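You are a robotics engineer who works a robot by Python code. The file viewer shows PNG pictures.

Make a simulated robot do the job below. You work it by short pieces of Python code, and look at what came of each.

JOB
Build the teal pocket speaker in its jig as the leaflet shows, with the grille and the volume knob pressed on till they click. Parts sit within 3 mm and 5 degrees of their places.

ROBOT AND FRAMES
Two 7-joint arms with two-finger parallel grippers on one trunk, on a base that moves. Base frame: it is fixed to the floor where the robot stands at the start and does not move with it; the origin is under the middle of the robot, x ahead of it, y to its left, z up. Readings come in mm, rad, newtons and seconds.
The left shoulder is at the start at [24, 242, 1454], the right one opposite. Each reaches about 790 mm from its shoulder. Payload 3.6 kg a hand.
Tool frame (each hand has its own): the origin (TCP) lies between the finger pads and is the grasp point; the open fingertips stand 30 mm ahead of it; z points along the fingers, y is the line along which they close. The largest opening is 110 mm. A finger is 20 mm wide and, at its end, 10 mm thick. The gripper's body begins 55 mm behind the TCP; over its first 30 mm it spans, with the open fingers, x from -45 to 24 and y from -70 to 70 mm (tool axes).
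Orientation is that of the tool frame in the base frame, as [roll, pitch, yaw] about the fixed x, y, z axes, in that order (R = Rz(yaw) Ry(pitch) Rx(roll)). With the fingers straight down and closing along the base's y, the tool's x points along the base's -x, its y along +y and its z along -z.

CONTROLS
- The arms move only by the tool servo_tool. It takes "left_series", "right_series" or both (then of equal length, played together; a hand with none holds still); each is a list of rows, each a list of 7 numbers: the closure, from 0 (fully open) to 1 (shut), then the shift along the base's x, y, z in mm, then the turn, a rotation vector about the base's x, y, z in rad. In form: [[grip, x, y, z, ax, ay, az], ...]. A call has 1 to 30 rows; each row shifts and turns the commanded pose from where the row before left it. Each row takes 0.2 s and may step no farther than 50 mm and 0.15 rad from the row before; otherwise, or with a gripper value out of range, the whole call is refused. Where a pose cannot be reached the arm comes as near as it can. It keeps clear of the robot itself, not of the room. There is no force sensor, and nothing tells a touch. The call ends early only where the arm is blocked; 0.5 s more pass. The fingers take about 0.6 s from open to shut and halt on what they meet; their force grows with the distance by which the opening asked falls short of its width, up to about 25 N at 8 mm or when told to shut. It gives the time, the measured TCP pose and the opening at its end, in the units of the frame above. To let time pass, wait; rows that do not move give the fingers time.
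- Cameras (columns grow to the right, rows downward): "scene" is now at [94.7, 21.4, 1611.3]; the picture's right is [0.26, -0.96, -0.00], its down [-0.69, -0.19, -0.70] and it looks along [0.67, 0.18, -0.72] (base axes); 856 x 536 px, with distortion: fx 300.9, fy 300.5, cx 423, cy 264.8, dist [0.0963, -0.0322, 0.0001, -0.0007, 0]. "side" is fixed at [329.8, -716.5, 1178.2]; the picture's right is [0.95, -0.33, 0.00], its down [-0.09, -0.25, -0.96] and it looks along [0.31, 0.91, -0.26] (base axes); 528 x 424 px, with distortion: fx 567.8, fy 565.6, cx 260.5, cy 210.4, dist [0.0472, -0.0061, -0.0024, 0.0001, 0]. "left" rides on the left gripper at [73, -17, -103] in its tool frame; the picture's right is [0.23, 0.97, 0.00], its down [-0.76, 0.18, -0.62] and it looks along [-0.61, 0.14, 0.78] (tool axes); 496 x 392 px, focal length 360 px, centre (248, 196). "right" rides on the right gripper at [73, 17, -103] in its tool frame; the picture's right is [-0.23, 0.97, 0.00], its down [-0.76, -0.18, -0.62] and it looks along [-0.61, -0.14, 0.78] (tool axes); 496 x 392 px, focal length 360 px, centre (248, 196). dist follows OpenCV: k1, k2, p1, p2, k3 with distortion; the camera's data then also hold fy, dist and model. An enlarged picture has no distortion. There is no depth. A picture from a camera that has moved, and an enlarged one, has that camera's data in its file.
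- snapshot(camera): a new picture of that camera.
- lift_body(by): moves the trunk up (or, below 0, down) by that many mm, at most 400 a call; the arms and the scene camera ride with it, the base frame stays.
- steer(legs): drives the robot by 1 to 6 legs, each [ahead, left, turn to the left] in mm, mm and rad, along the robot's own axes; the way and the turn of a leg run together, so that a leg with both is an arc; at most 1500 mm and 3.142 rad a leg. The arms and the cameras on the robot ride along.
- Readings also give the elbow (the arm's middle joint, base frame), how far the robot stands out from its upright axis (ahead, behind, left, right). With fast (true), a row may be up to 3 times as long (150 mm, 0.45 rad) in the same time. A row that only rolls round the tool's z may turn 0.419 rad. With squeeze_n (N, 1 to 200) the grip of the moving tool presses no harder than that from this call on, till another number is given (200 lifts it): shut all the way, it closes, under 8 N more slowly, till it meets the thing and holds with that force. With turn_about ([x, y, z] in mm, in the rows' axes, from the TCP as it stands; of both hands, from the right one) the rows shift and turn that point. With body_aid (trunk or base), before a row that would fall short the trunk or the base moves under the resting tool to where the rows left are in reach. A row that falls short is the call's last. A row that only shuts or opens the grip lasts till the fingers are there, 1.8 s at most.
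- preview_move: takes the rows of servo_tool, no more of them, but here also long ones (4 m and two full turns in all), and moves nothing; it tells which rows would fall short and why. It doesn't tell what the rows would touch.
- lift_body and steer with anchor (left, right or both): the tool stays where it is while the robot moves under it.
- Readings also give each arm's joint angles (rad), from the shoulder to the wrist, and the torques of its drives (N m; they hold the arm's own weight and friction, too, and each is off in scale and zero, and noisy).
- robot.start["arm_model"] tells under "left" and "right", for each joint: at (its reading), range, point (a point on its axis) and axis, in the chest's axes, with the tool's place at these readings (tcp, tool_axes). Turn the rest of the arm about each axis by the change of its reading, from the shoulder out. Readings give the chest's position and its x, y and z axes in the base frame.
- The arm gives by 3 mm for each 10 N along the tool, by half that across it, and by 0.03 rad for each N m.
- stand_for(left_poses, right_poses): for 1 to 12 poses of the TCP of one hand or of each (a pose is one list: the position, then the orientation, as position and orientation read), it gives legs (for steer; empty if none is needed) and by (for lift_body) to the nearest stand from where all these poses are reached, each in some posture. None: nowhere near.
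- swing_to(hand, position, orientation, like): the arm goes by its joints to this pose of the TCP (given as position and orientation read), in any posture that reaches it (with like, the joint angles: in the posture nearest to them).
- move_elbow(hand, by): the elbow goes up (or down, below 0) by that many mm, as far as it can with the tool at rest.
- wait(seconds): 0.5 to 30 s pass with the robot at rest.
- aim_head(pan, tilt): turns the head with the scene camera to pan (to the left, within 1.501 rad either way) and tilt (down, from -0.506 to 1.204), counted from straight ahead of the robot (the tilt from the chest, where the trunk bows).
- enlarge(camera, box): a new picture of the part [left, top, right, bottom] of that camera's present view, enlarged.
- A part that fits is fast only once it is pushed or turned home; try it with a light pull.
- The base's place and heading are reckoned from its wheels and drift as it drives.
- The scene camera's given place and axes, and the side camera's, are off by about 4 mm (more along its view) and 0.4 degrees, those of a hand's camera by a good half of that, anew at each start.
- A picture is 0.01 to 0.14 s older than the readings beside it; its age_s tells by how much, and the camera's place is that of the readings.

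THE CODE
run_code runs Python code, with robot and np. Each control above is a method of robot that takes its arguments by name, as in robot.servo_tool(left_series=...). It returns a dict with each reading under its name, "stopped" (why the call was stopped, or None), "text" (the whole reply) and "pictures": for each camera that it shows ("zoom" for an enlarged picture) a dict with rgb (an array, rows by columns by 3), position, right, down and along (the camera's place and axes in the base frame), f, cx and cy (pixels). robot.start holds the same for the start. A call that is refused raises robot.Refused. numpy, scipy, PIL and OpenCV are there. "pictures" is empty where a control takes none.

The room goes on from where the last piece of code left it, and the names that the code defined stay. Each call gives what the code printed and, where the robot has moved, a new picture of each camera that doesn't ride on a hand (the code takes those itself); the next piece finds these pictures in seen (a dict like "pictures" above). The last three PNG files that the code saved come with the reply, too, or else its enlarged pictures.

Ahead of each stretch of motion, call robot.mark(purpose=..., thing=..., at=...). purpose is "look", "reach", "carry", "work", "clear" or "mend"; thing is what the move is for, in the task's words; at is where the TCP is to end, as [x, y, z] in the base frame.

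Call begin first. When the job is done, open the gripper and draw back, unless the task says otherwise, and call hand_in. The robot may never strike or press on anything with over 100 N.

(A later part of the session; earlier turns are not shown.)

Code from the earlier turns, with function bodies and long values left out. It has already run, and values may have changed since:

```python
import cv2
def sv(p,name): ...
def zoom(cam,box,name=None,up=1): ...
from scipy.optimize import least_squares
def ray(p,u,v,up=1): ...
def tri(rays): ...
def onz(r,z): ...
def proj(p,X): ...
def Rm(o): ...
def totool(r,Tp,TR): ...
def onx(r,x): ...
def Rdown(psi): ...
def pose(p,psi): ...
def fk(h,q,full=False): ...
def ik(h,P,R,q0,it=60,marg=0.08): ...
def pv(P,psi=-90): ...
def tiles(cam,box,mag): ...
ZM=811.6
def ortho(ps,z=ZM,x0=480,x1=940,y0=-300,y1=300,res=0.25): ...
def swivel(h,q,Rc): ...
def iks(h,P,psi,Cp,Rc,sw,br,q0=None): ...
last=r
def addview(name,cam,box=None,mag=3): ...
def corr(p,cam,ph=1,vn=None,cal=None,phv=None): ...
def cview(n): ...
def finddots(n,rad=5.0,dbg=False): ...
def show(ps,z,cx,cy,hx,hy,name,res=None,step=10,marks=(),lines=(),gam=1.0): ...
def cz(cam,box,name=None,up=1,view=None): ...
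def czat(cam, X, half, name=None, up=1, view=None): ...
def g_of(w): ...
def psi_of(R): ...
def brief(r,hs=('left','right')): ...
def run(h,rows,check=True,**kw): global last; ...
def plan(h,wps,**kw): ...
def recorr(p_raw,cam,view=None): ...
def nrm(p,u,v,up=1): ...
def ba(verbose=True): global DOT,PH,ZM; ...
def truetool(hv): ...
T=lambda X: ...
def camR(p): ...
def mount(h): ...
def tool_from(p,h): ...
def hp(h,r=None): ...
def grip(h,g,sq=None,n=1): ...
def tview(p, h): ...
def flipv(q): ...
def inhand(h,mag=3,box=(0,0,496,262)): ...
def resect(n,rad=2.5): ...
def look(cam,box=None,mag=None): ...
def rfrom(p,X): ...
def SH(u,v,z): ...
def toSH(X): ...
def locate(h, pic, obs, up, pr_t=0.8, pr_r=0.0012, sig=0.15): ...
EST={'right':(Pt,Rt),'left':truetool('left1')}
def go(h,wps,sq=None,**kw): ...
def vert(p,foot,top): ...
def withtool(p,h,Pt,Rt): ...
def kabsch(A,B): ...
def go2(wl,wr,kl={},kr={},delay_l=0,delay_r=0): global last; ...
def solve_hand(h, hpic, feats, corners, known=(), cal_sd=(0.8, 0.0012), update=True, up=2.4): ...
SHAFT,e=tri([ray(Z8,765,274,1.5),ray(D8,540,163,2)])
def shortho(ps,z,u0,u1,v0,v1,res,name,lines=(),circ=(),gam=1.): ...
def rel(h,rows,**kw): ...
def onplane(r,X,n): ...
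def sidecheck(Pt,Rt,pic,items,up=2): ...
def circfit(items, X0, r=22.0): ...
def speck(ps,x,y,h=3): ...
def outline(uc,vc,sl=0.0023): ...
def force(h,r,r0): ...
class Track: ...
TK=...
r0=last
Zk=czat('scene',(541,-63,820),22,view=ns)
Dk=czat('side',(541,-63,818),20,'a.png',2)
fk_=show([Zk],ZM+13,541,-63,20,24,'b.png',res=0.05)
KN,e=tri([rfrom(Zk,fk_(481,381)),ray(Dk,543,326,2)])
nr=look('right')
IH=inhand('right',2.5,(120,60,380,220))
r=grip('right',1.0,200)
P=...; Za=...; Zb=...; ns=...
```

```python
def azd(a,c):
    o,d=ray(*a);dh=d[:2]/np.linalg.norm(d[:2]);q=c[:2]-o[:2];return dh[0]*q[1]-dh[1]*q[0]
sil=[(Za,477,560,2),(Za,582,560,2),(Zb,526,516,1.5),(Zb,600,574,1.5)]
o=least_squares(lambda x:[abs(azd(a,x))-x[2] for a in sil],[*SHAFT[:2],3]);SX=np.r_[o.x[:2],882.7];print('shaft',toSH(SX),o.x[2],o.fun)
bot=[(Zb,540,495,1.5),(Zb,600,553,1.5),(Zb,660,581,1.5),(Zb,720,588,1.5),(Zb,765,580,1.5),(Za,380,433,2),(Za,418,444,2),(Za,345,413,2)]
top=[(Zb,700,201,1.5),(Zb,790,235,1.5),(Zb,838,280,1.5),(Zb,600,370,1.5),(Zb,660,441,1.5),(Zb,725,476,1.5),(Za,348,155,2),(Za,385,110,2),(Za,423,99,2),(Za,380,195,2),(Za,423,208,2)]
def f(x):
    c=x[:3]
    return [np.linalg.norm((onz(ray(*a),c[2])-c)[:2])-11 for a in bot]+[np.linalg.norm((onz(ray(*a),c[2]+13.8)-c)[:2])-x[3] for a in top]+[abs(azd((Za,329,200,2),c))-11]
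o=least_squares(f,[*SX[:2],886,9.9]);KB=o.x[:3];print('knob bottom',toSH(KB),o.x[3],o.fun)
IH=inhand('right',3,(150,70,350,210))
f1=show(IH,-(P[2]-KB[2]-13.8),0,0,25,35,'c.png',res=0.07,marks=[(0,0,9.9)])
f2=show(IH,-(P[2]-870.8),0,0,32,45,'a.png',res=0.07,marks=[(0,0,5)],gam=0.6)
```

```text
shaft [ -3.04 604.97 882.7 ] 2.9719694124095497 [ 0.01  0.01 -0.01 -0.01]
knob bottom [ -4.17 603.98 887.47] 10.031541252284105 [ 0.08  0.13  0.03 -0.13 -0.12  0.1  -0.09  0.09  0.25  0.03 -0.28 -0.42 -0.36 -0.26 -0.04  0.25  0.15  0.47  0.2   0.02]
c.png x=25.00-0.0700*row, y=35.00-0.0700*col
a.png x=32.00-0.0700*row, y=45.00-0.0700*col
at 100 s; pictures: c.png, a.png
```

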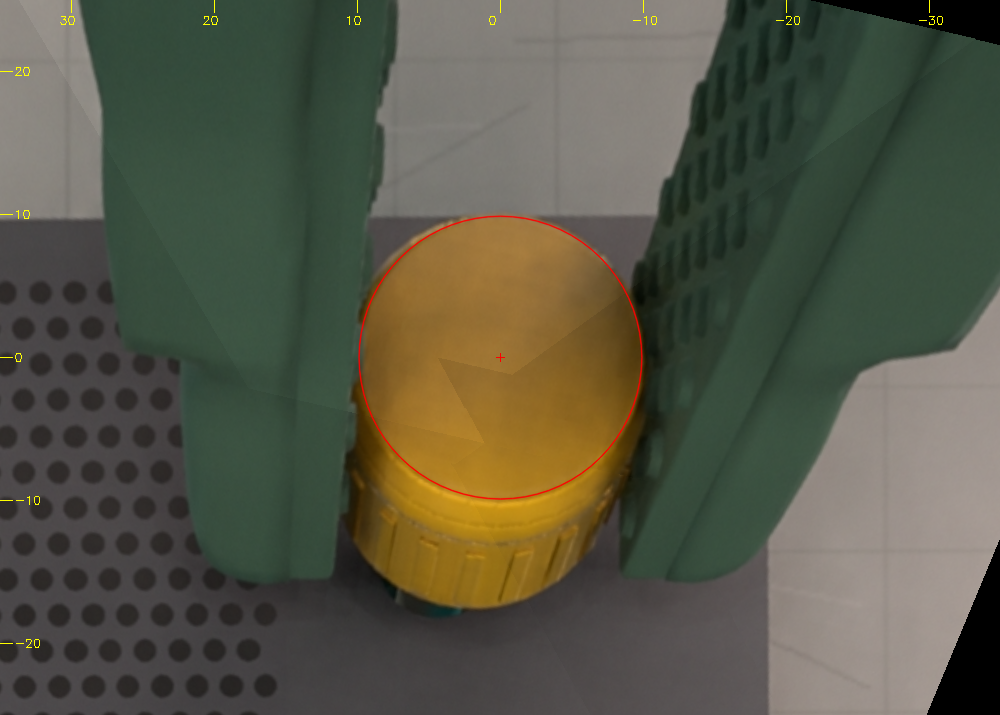

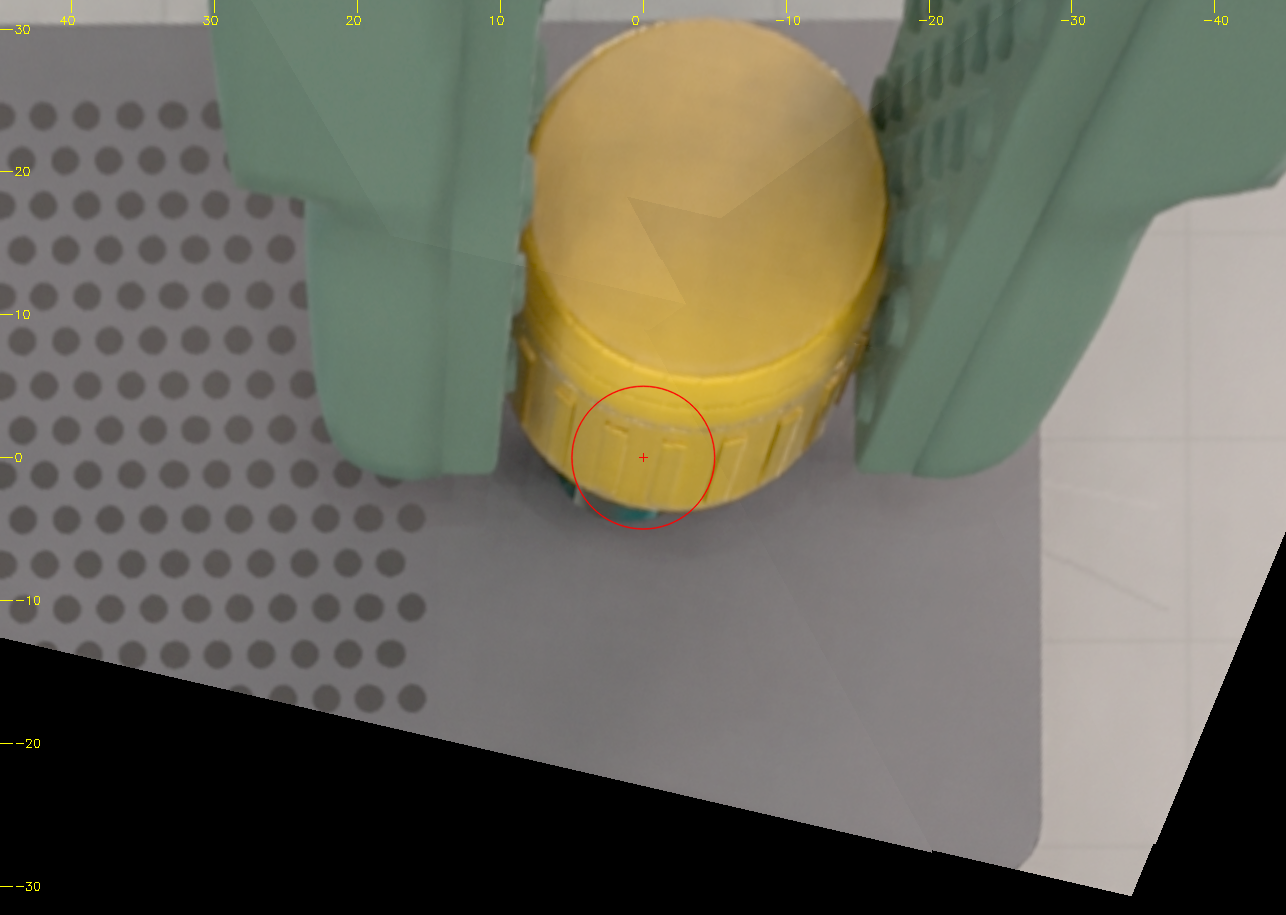

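```python
r0=last
TK2=Track(SH(-3,603,880),26,{'knob':(KB+SH(-3,-9.8,5),2.0,5.5),'finger':(KB+SH(-21,0,5),9,4),'hole':(SH(-2.6,604.6,870.8),6,1.8),'grille end':(SH(-14,581,870.8),3,3)})
d=SH(1.0,0.8,0)
r=rel('right',[[1,*(d+[0,0,-1.2]),0,0,0],[1,0,0,-1.8,0,0,0],[1,0,0,-2.2,0,0,0],[1,0,0,-2.2,0,0,0],[1,0,0,-1.6,0,0,0]])
print('force',force('right',r,r0));o=TK2('a.png')
Zc=cz('right',[150,70,350,210],'c.png',2.4)
```

```text
t 100.9 stopped None []
right [603.04 -55.59 909.47] psi -5.05 tilt [-0.04  0.19] w 20.6 q [ 1.93  0.54 -1.7   2.16 -2.06  1.76 -1.99] tq [13.22  0.43  7.25 -0.14  0.14  0.12  0.13] elb [582.8, -342.7, 1127.6]
 aim [603.41 -54.9  910.5 ] SH [ -2.1 605.9 910.5] | cam-aim [-0.37 -0.69 -1.03] read-aim [-1.41  0.3  -1.  ] rot [ 0.19  0.05 -0.05]
force [ 0.07  0.51 -1.61]
dz, sideways, match: {'knob': (np.float64(-8.56), np.float64(0.78), 0.94), 'finger': (np.float64(-8.54), np.float64(0.13), 0.9), 'hole': (np.float64(-1.07), np.float64(0.13), 0.75), 'grille end': (np.float64(-1.05), np.float64(1.48), 0.81)}
at 101 s; pictures: scene, side, a.png, c.png
```

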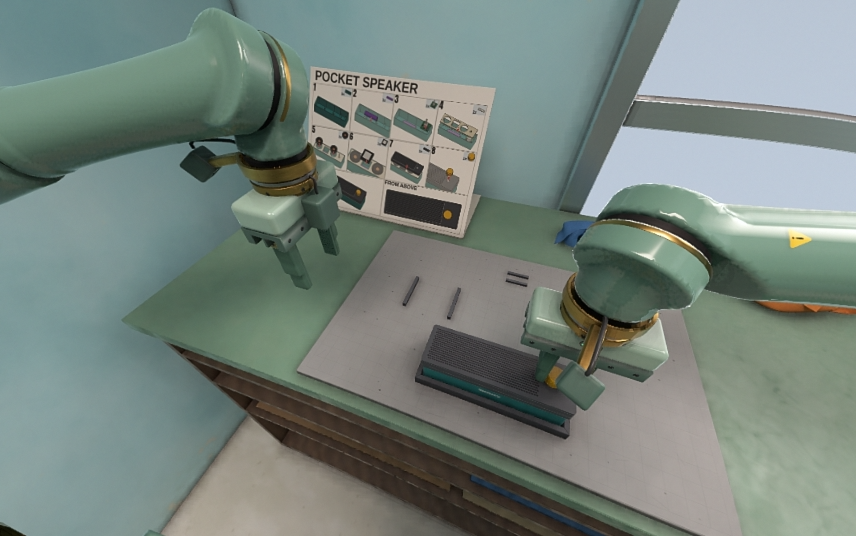

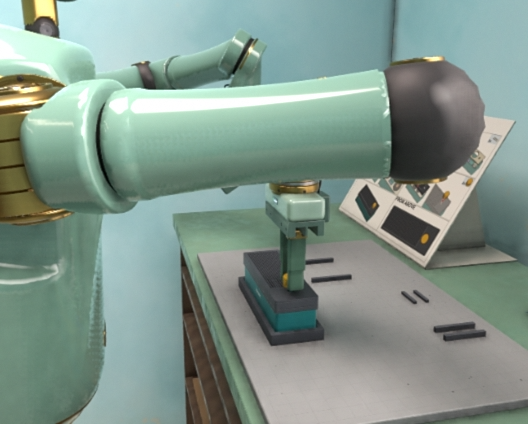

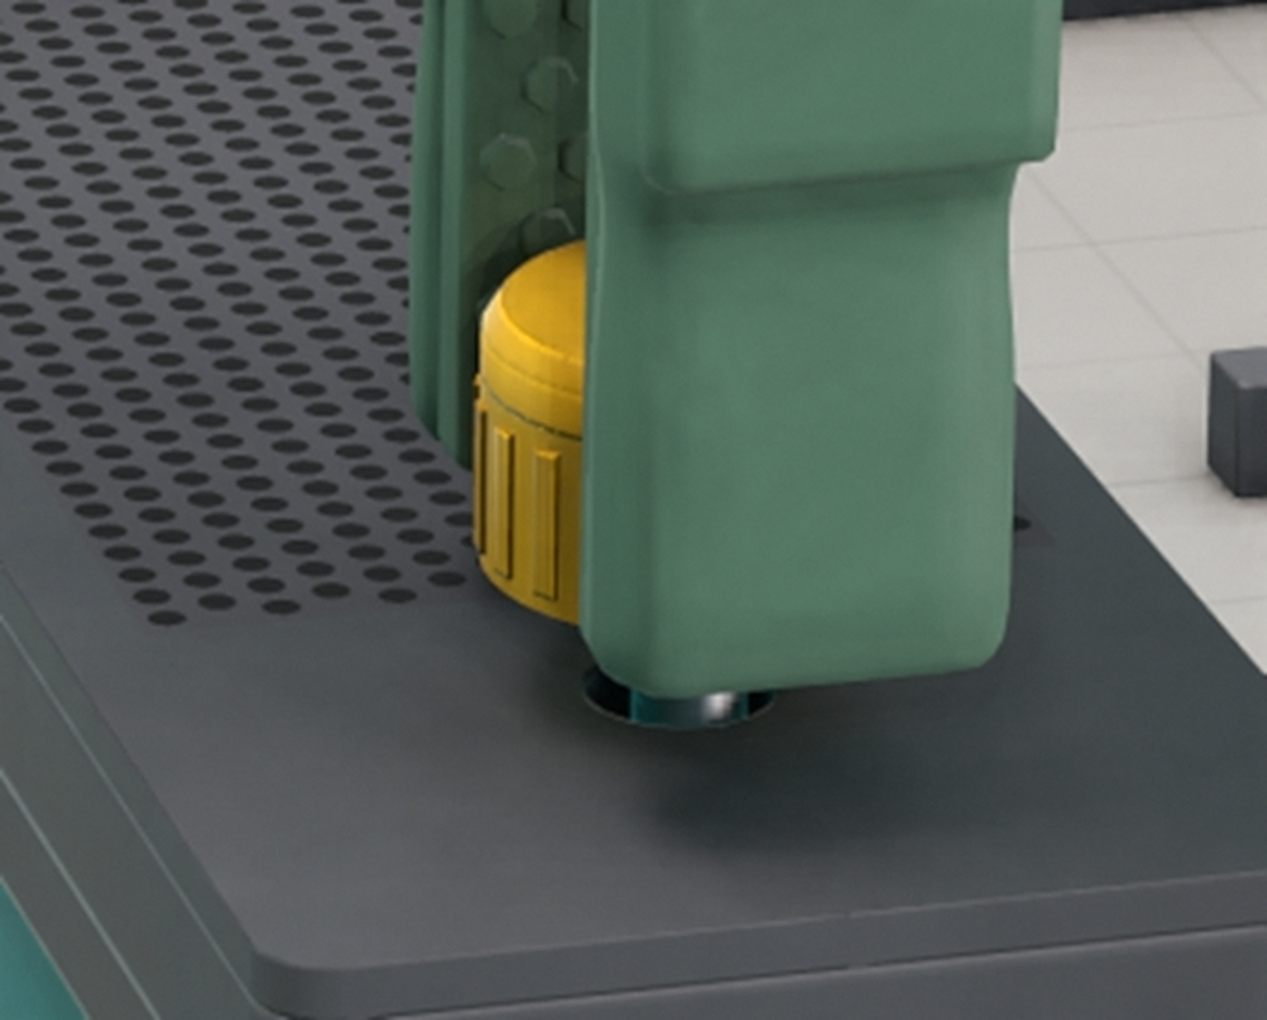

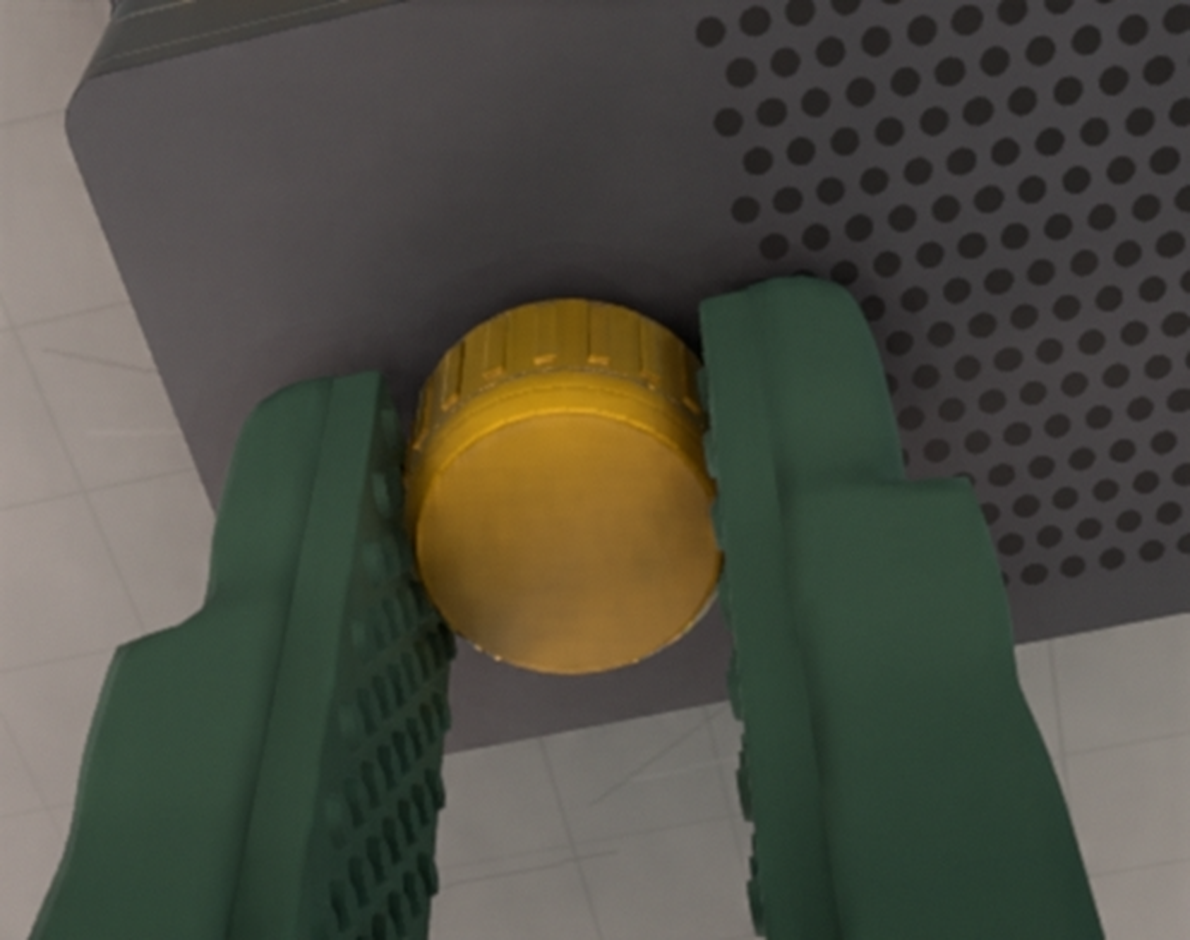

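```python
r0=last
pk=KB+[0,0,-8.56]+SH(0.8,0.6,0)
TK3=Track(SH(-3,603,868),38,{'knob':(pk+SH(-3,-9.8,5),2.0,5.5),'finger':(pk+SH(-21,0,5),9,4),'grille corner':(SH(-30,577,866),6,6),'shell corner':(SH(-29,631,850),5,5)})
robot.mark(purpose='work',thing='the volume knob',at=list(SH(-3,605,905)))
r=rel('right',[[1,0,0,-2,0,0,0]]*6+[[1,0,0,-1,0,0,0],[1,0,0,0,0,0,0]])
print('force',force('right',r,r0));o=TK3('a.png')
Zc=cz('right',[150,70,350,210],'c.png',2.4)
```

```text
t 102.6 stopped None []
right [602.21 -53.91 904.69] psi -5.10 tilt [0.17 0.06] w 20.6 q [ 1.92  0.54 -1.7   2.16 -2.07  1.75 -1.98] tq [ 7.49 -0.63  1.53  0.07  0.2  -0.17  0.16] elb [584.6, -342.3, 1127.2]
 aim [603.41 -54.9  897.5 ] SH [ -2.1 605.9 897.5] | cam-aim [-1.2   0.99  7.19] read-aim [-1.41 -0.2   6.7 ] rot [ 0.06 -0.17 -0.1 ]
force [ 0.18 -1.99 20.47]
dz, sideways, match: {'knob': (np.float64(-5.35), np.float64(-0.5), 0.94), 'finger': (np.float64(-5.32), np.float64(-0.93), 0.96), 'grille corner': (np.float64(-0.12), np.float64(-0.06), 0.99), 'shell corner': (np.float64(-0.13), np.float64(0.0), 0.99)}
at 103 s; pictures: scene, side, a.png, c.png
```

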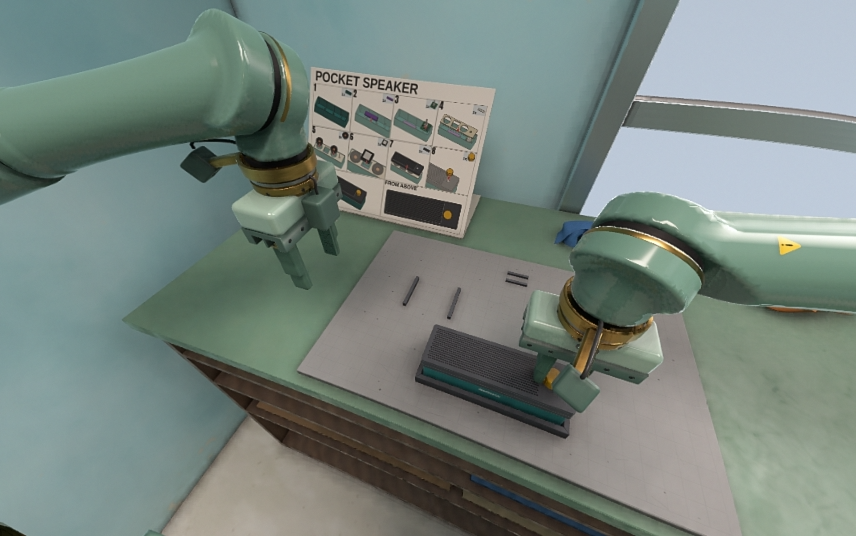

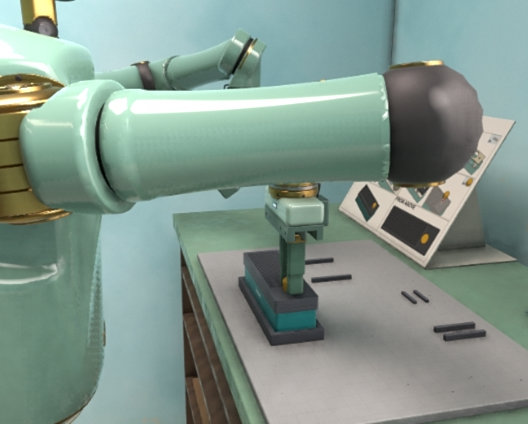

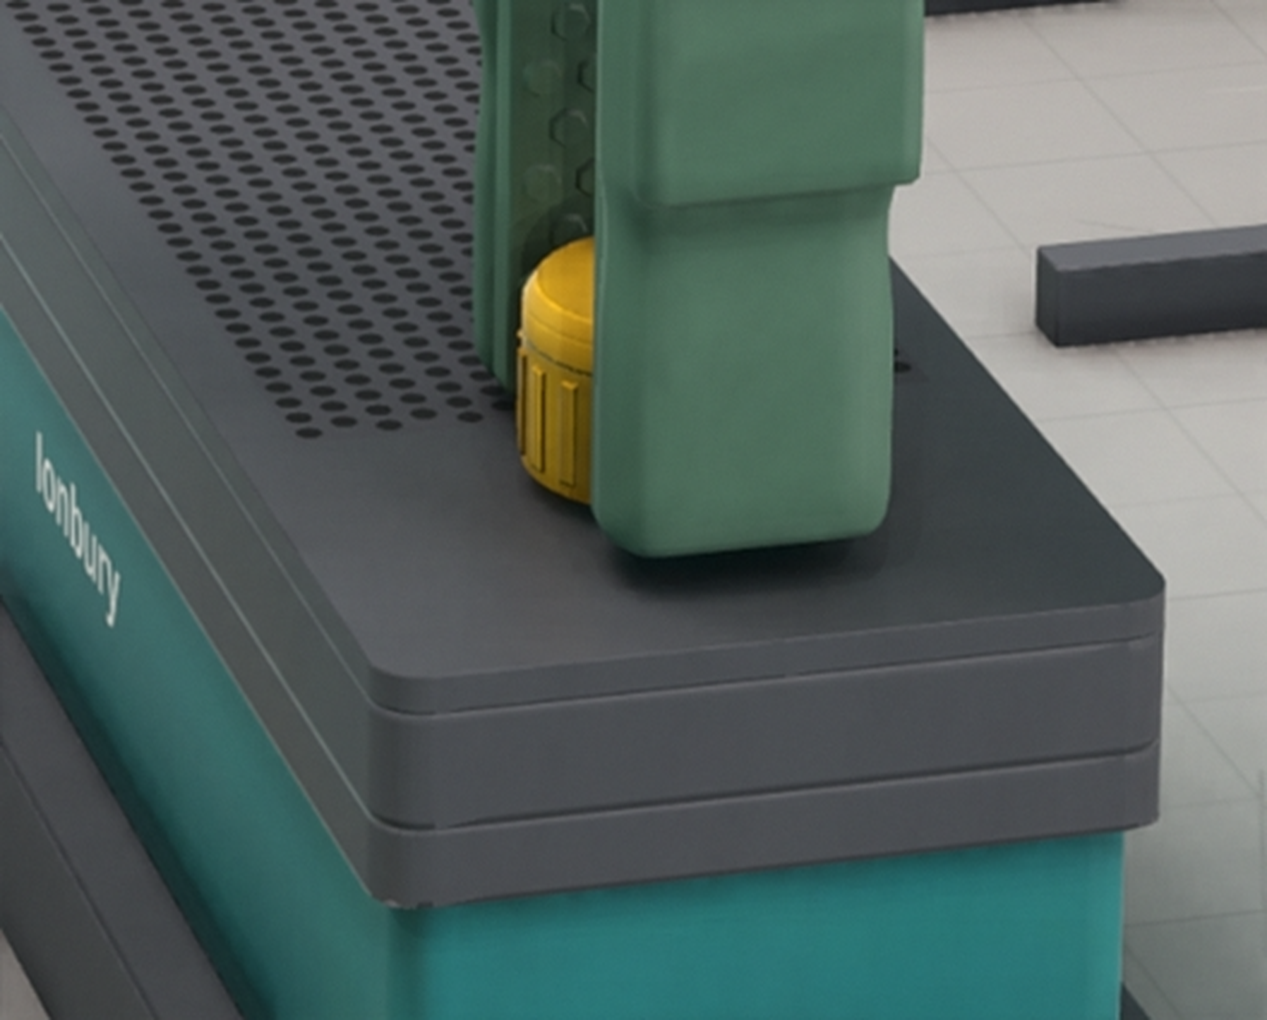

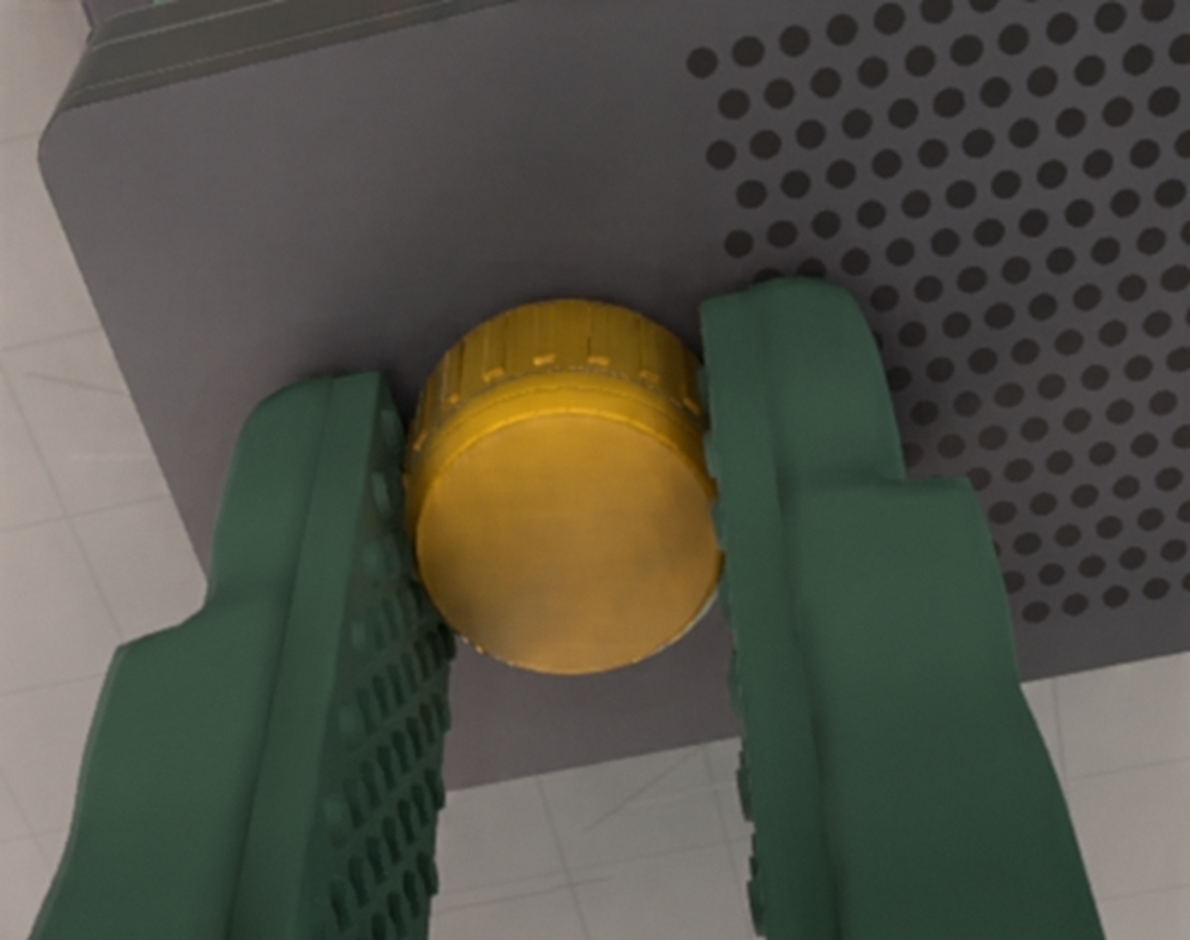

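```python
import inspect
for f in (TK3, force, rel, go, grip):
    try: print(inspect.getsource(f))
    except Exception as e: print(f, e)
print(EST['right'][0], toSH(EST['right'][0]))
print(TK3('a.png'))
```

```text
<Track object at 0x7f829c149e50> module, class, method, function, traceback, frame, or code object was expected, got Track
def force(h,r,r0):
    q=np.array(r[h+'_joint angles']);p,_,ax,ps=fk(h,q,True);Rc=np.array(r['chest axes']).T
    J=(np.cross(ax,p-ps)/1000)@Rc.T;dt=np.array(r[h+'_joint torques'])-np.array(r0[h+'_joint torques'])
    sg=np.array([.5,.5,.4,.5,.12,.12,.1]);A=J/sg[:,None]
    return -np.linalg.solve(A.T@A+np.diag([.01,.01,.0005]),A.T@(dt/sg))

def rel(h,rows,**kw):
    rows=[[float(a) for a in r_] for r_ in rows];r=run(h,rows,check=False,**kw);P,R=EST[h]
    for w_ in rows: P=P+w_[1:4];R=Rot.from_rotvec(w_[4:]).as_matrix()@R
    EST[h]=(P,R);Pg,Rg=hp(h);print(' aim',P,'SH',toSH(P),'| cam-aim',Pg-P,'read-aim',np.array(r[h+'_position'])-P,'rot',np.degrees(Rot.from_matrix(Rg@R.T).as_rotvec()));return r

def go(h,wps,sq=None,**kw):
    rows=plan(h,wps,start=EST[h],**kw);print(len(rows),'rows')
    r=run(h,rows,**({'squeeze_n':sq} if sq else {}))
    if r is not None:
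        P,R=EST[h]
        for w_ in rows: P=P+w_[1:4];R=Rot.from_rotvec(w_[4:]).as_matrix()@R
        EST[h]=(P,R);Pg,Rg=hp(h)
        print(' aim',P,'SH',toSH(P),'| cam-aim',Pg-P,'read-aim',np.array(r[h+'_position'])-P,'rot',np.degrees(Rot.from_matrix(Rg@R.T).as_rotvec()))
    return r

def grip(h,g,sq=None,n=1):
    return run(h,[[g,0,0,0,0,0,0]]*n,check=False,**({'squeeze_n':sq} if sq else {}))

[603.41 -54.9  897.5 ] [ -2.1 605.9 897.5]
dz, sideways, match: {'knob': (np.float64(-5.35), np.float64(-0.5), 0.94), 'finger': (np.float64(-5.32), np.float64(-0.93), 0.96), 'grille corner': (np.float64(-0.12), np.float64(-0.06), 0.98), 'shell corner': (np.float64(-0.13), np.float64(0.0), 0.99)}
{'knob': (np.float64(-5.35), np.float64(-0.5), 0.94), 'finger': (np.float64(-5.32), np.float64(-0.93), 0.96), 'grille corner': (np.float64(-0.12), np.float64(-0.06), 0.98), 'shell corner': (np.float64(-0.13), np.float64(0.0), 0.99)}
at 103 s; pictures: a.png
```

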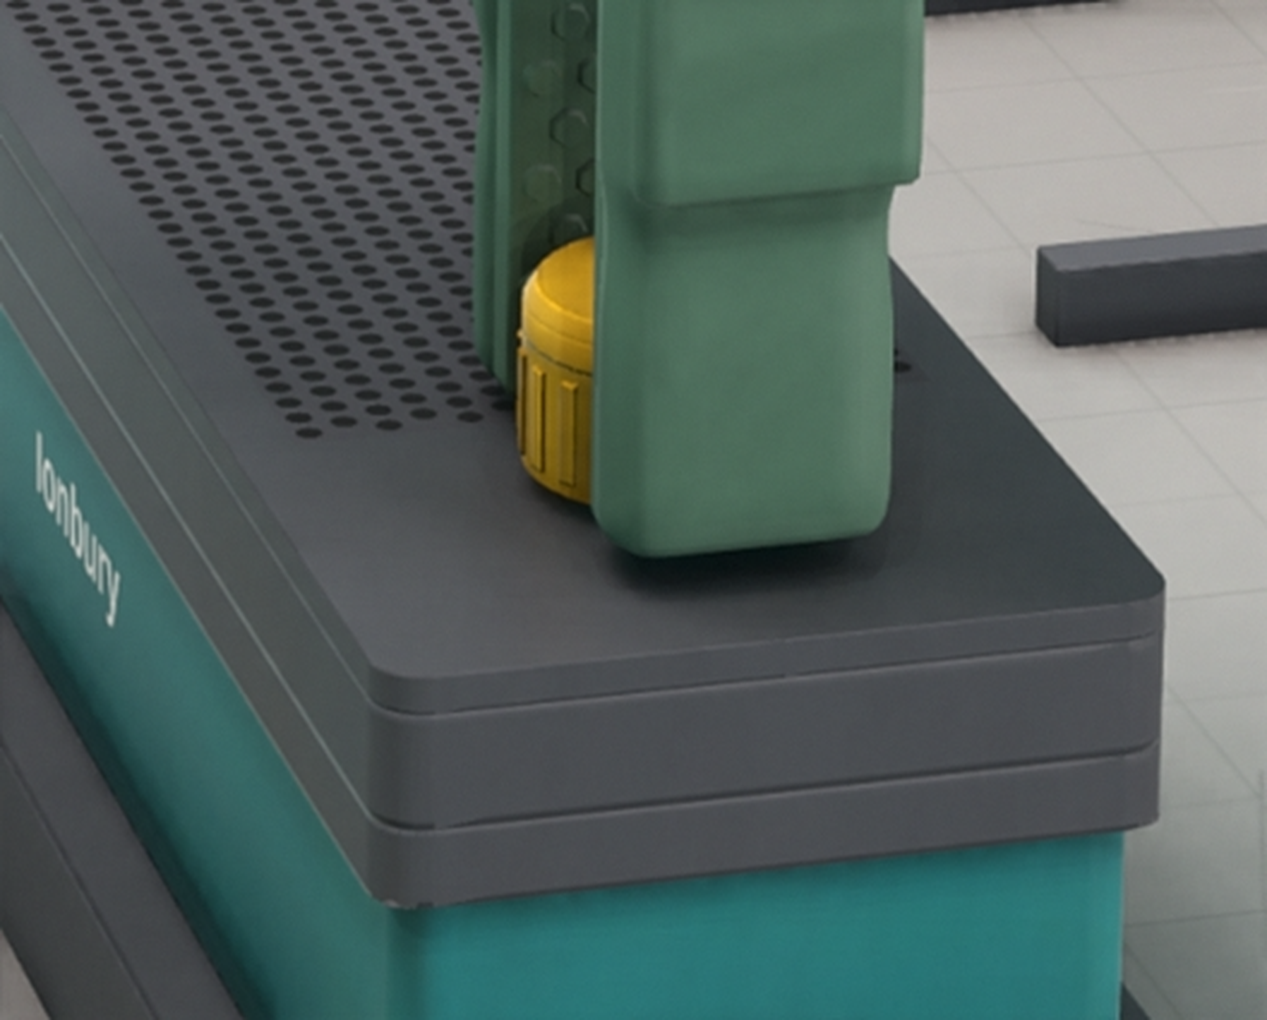

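```python
P=EST['right'][0]
robot.mark(purpose='work',thing='volume knob',at=[float(P[0]),float(P[1]),908.0])
r=rel('right',[[1,0,0,4.5,0,0,0],[1,0,0,3.5,0,0,0],[1,0,0,2.5,0,0,0]])
print(r['right_position'],r['right_opening'] if 'right_opening' in r else None)
try: print(force('right',r,r0))
except Exception as e: print(e)
TK3('a.png')
```

```text
t 103.5 stopped None []
right [603.25 -55.08 907.32] psi -5.06 tilt [-0.15 -0.01] w 20.6 q [ 1.93  0.54 -1.7   2.16 -2.06  1.75 -1.99] tq [13.39 -0.49  7.31 -0.58  0.24  0.18  0.06] elb [587.4, -343.0, 1129.1]
 aim [603.41 -54.9  908.  ] SH [ -2.1 605.9 908. ] | cam-aim [-0.16 -0.18 -0.68] read-aim [-1.61  0.4  -0.6 ] rot [-0.01  0.15 -0.06]
[601.8, -54.5, 907.4] None
[ 0.55 -0.37 -0.44]
dz, sideways, match: {'knob': (np.float64(-2.77), np.float64(-0.38), 0.96), 'finger': (np.float64(-2.84), np.float64(-0.62), 0.98), 'grille corner': (np.float64(-0.0), np.float64(-0.06), 0.99), 'shell corner': (np.float64(-0.0), np.float64(-0.06), 1.0)}
at 104 s; pictures: scene, side, a.png
```

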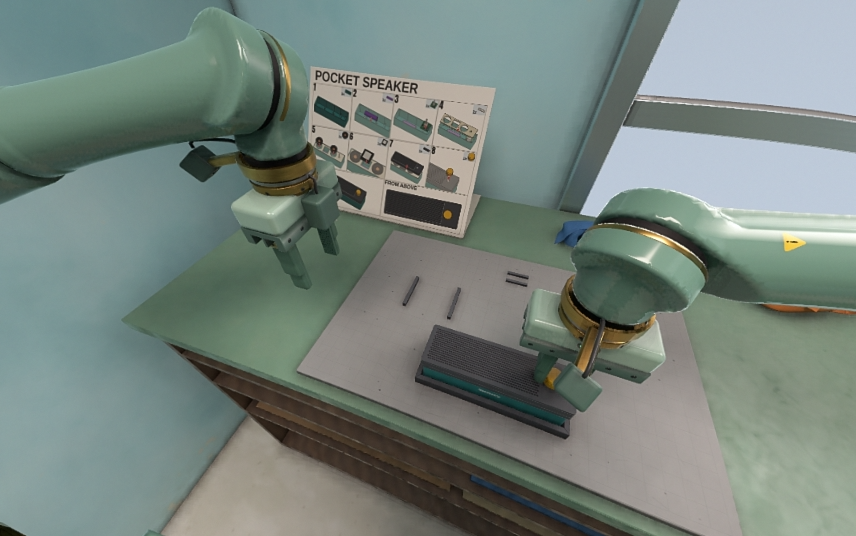

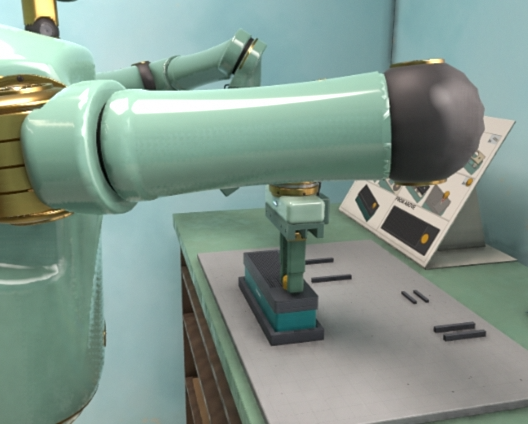

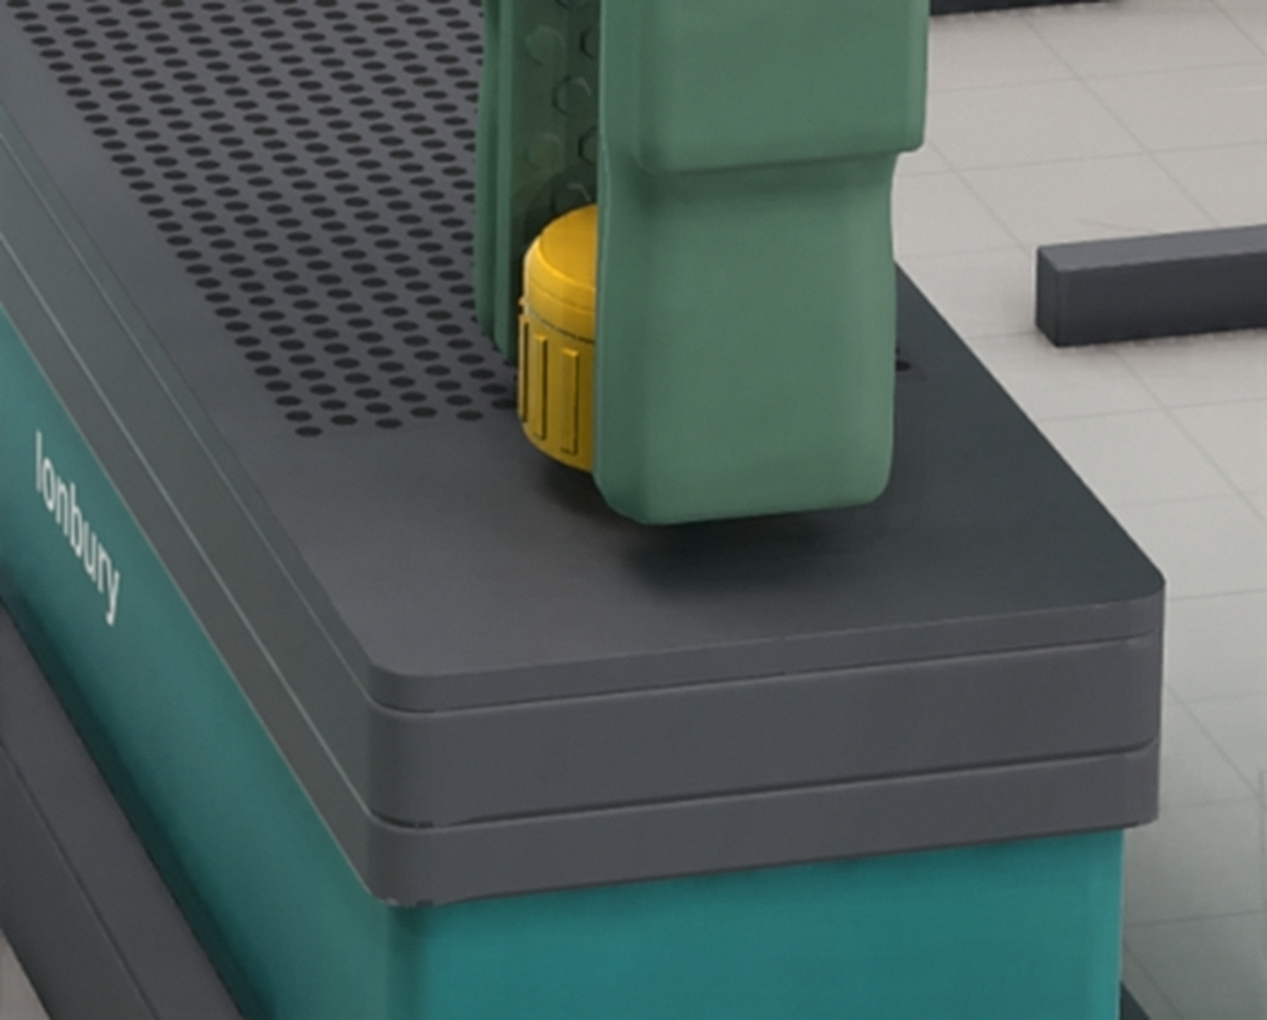

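```python
from PIL import Image
z1=robot.enlarge(camera='scene',box=[410,135,490,205])['pictures']['zoom']
Image.fromarray(z1['rgb']).resize((1200,1050),Image.LANCZOS).save('a.png')
z2=robot.enlarge(camera='scene',box=[375,175,475,240])['pictures']['zoom']
Image.fromarray(z2['rgb']).resize((1300,845),Image.LANCZOS).save('b.png')
z3=robot.snapshot(camera='right')['pictures']['right']
Image.fromarray(z3['rgb']).resize((992,784),Image.LANCZOS).save('c.png')
print(z1['rgb'].shape)
```

```text
(537, 856, 3)
at 104 s; pictures: a.png, b.png, c.png
```

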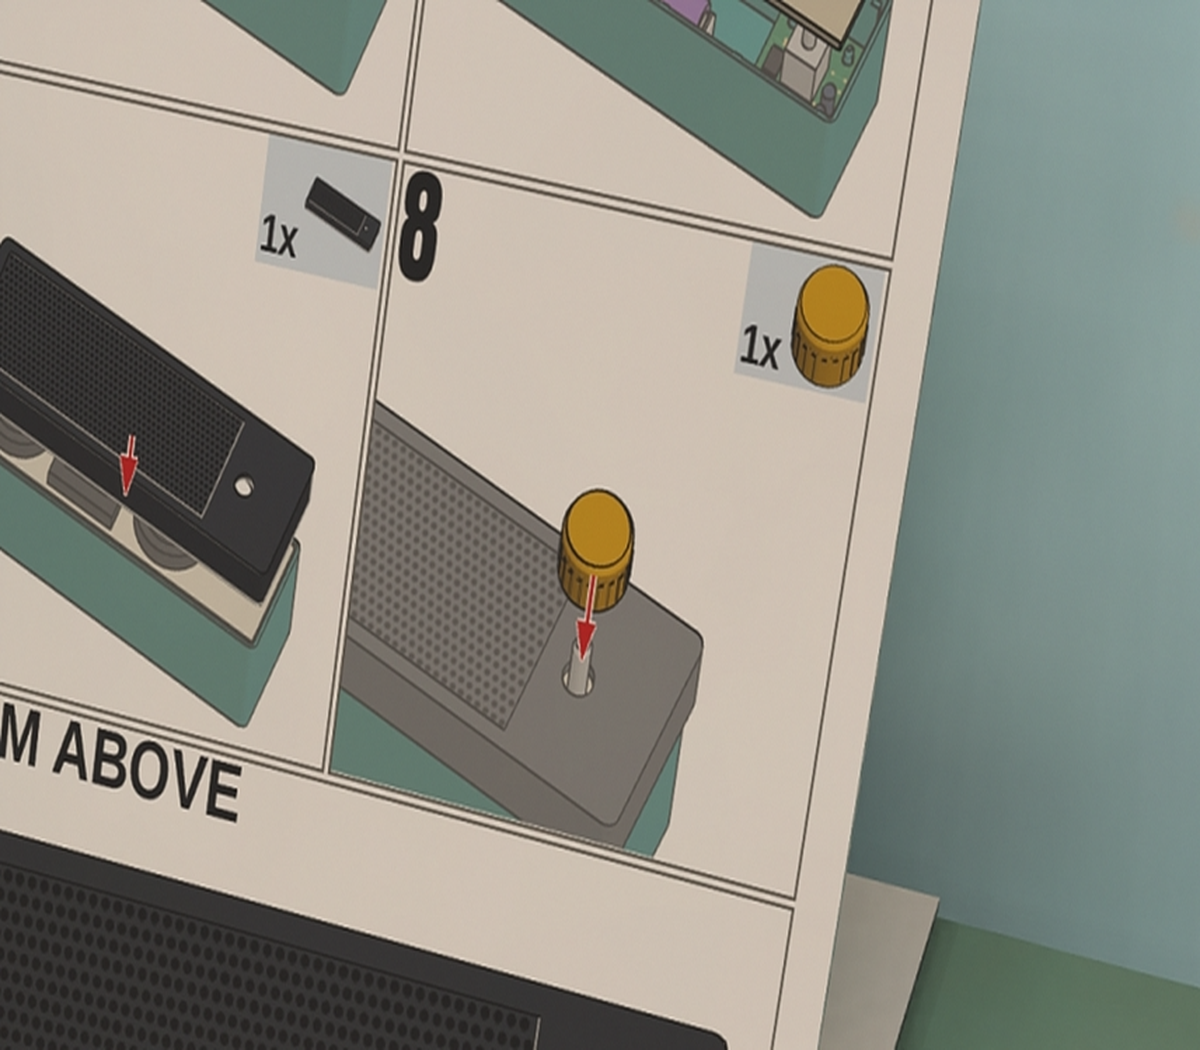

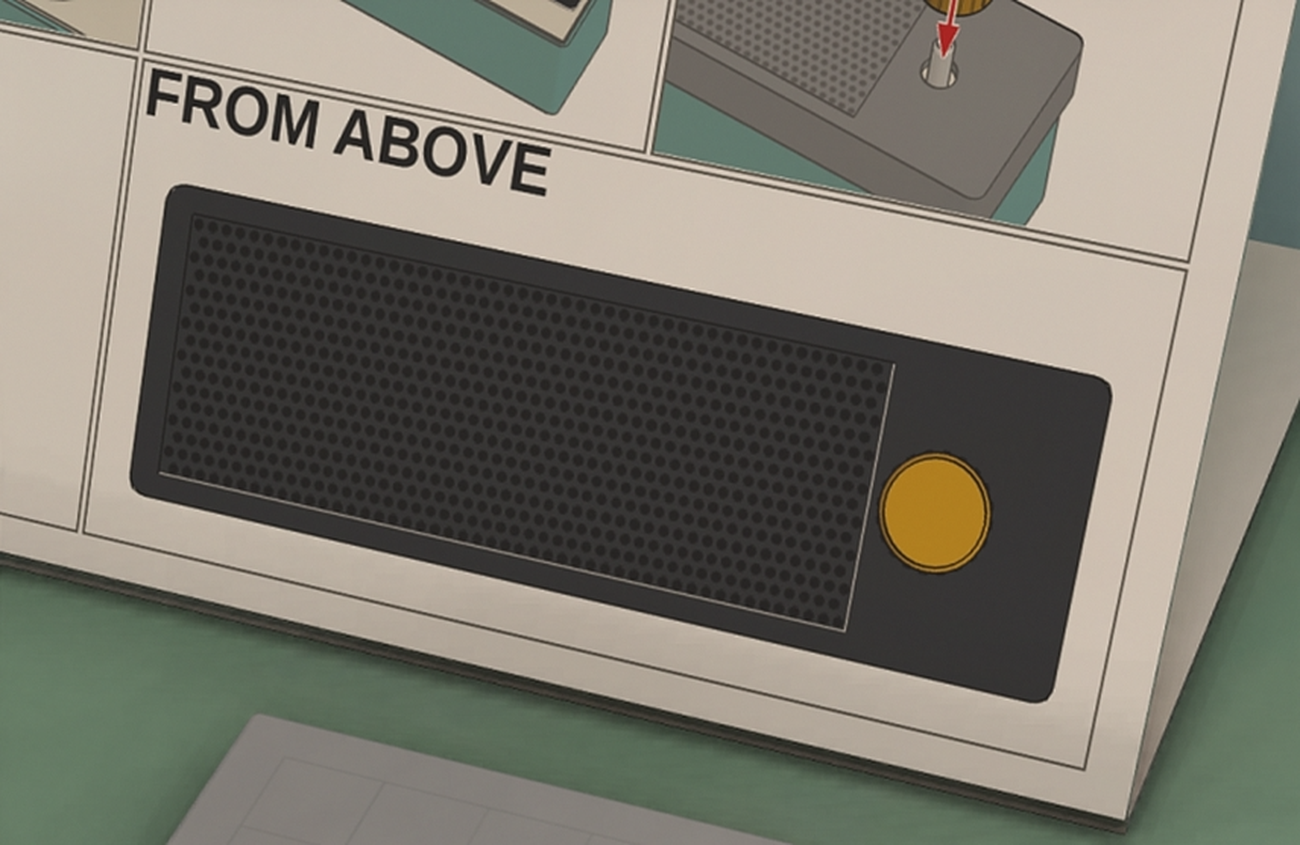

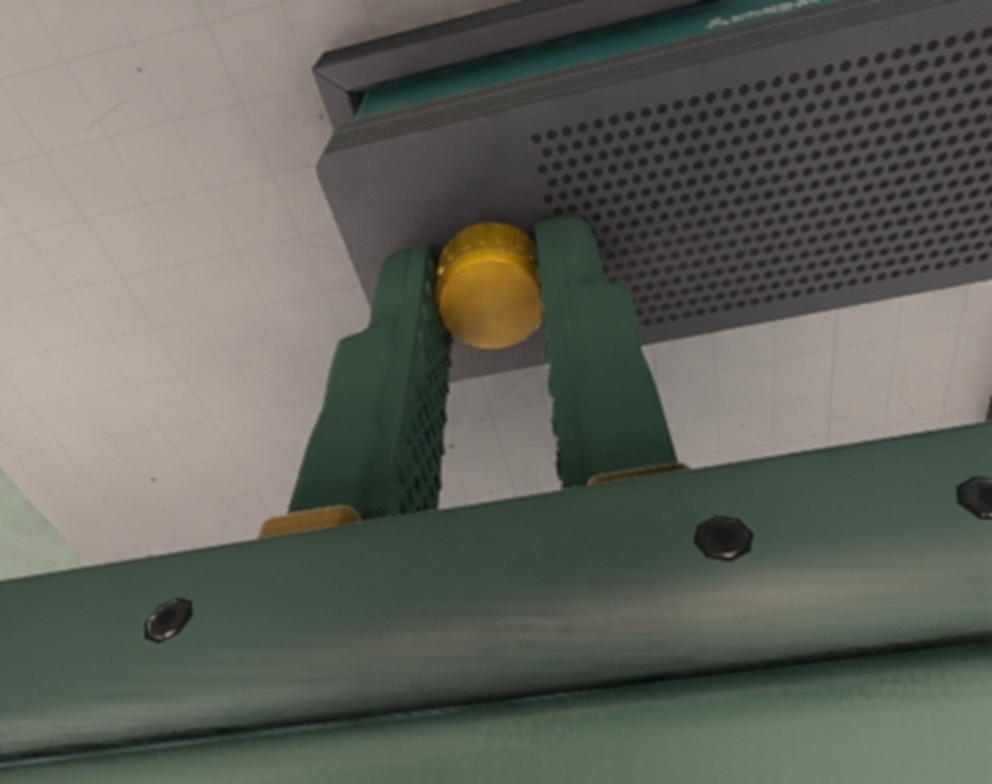

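```python
ns=look('scene')
AX=SH(-3.04,604.97,880)
def draw(p,name,up,zs,rad=10.7):
    im=cv2.resize(p['rgb'],None,fx=up,fy=up,interpolation=cv2.INTER_CUBIC)
    im=(255*(im/255.)**0.8).astype(np.uint8)
    t=np.linspace(0,2*np.pi,37)
    for z_,col in zs:
        X=np.c_[AX[0]+rad*np.cos(t),AX[1]+rad*np.sin(t),np.full_like(t,z_)]
        uv=(proj(p,X)+0.5)*up-0.5
        for q in uv: cv2.circle(im,(int(q[0]*16),int(q[1]*16)),20,col,-1,cv2.LINE_AA,4)
    Image.fromarray(im).save(name)
print('KB',KB,'KN',KN)
zs=[(870.8,(0,255,255)),(875.6,(255,0,0)),(893.6,(0,0,255))]
pa=czat('side',AX,24);draw(pa,'a.png',2.2,zs)
pb=czat('scene',AX,30,view=ns);draw(pb,'b.png',1.5,zs)
pc=czat('right',AX,22);draw(pc,'c.png',2.2,zs)
```

```text
scene42 22 dots; max res 0.08 vn [0.33 0.01 0.28] [ 0.07 -0.06 -0.08]
KB [601.32 -56.79 887.47] KN [541.63 -62.81 824.62]
at 104 s; pictures: a.png, b.png, c.png
```

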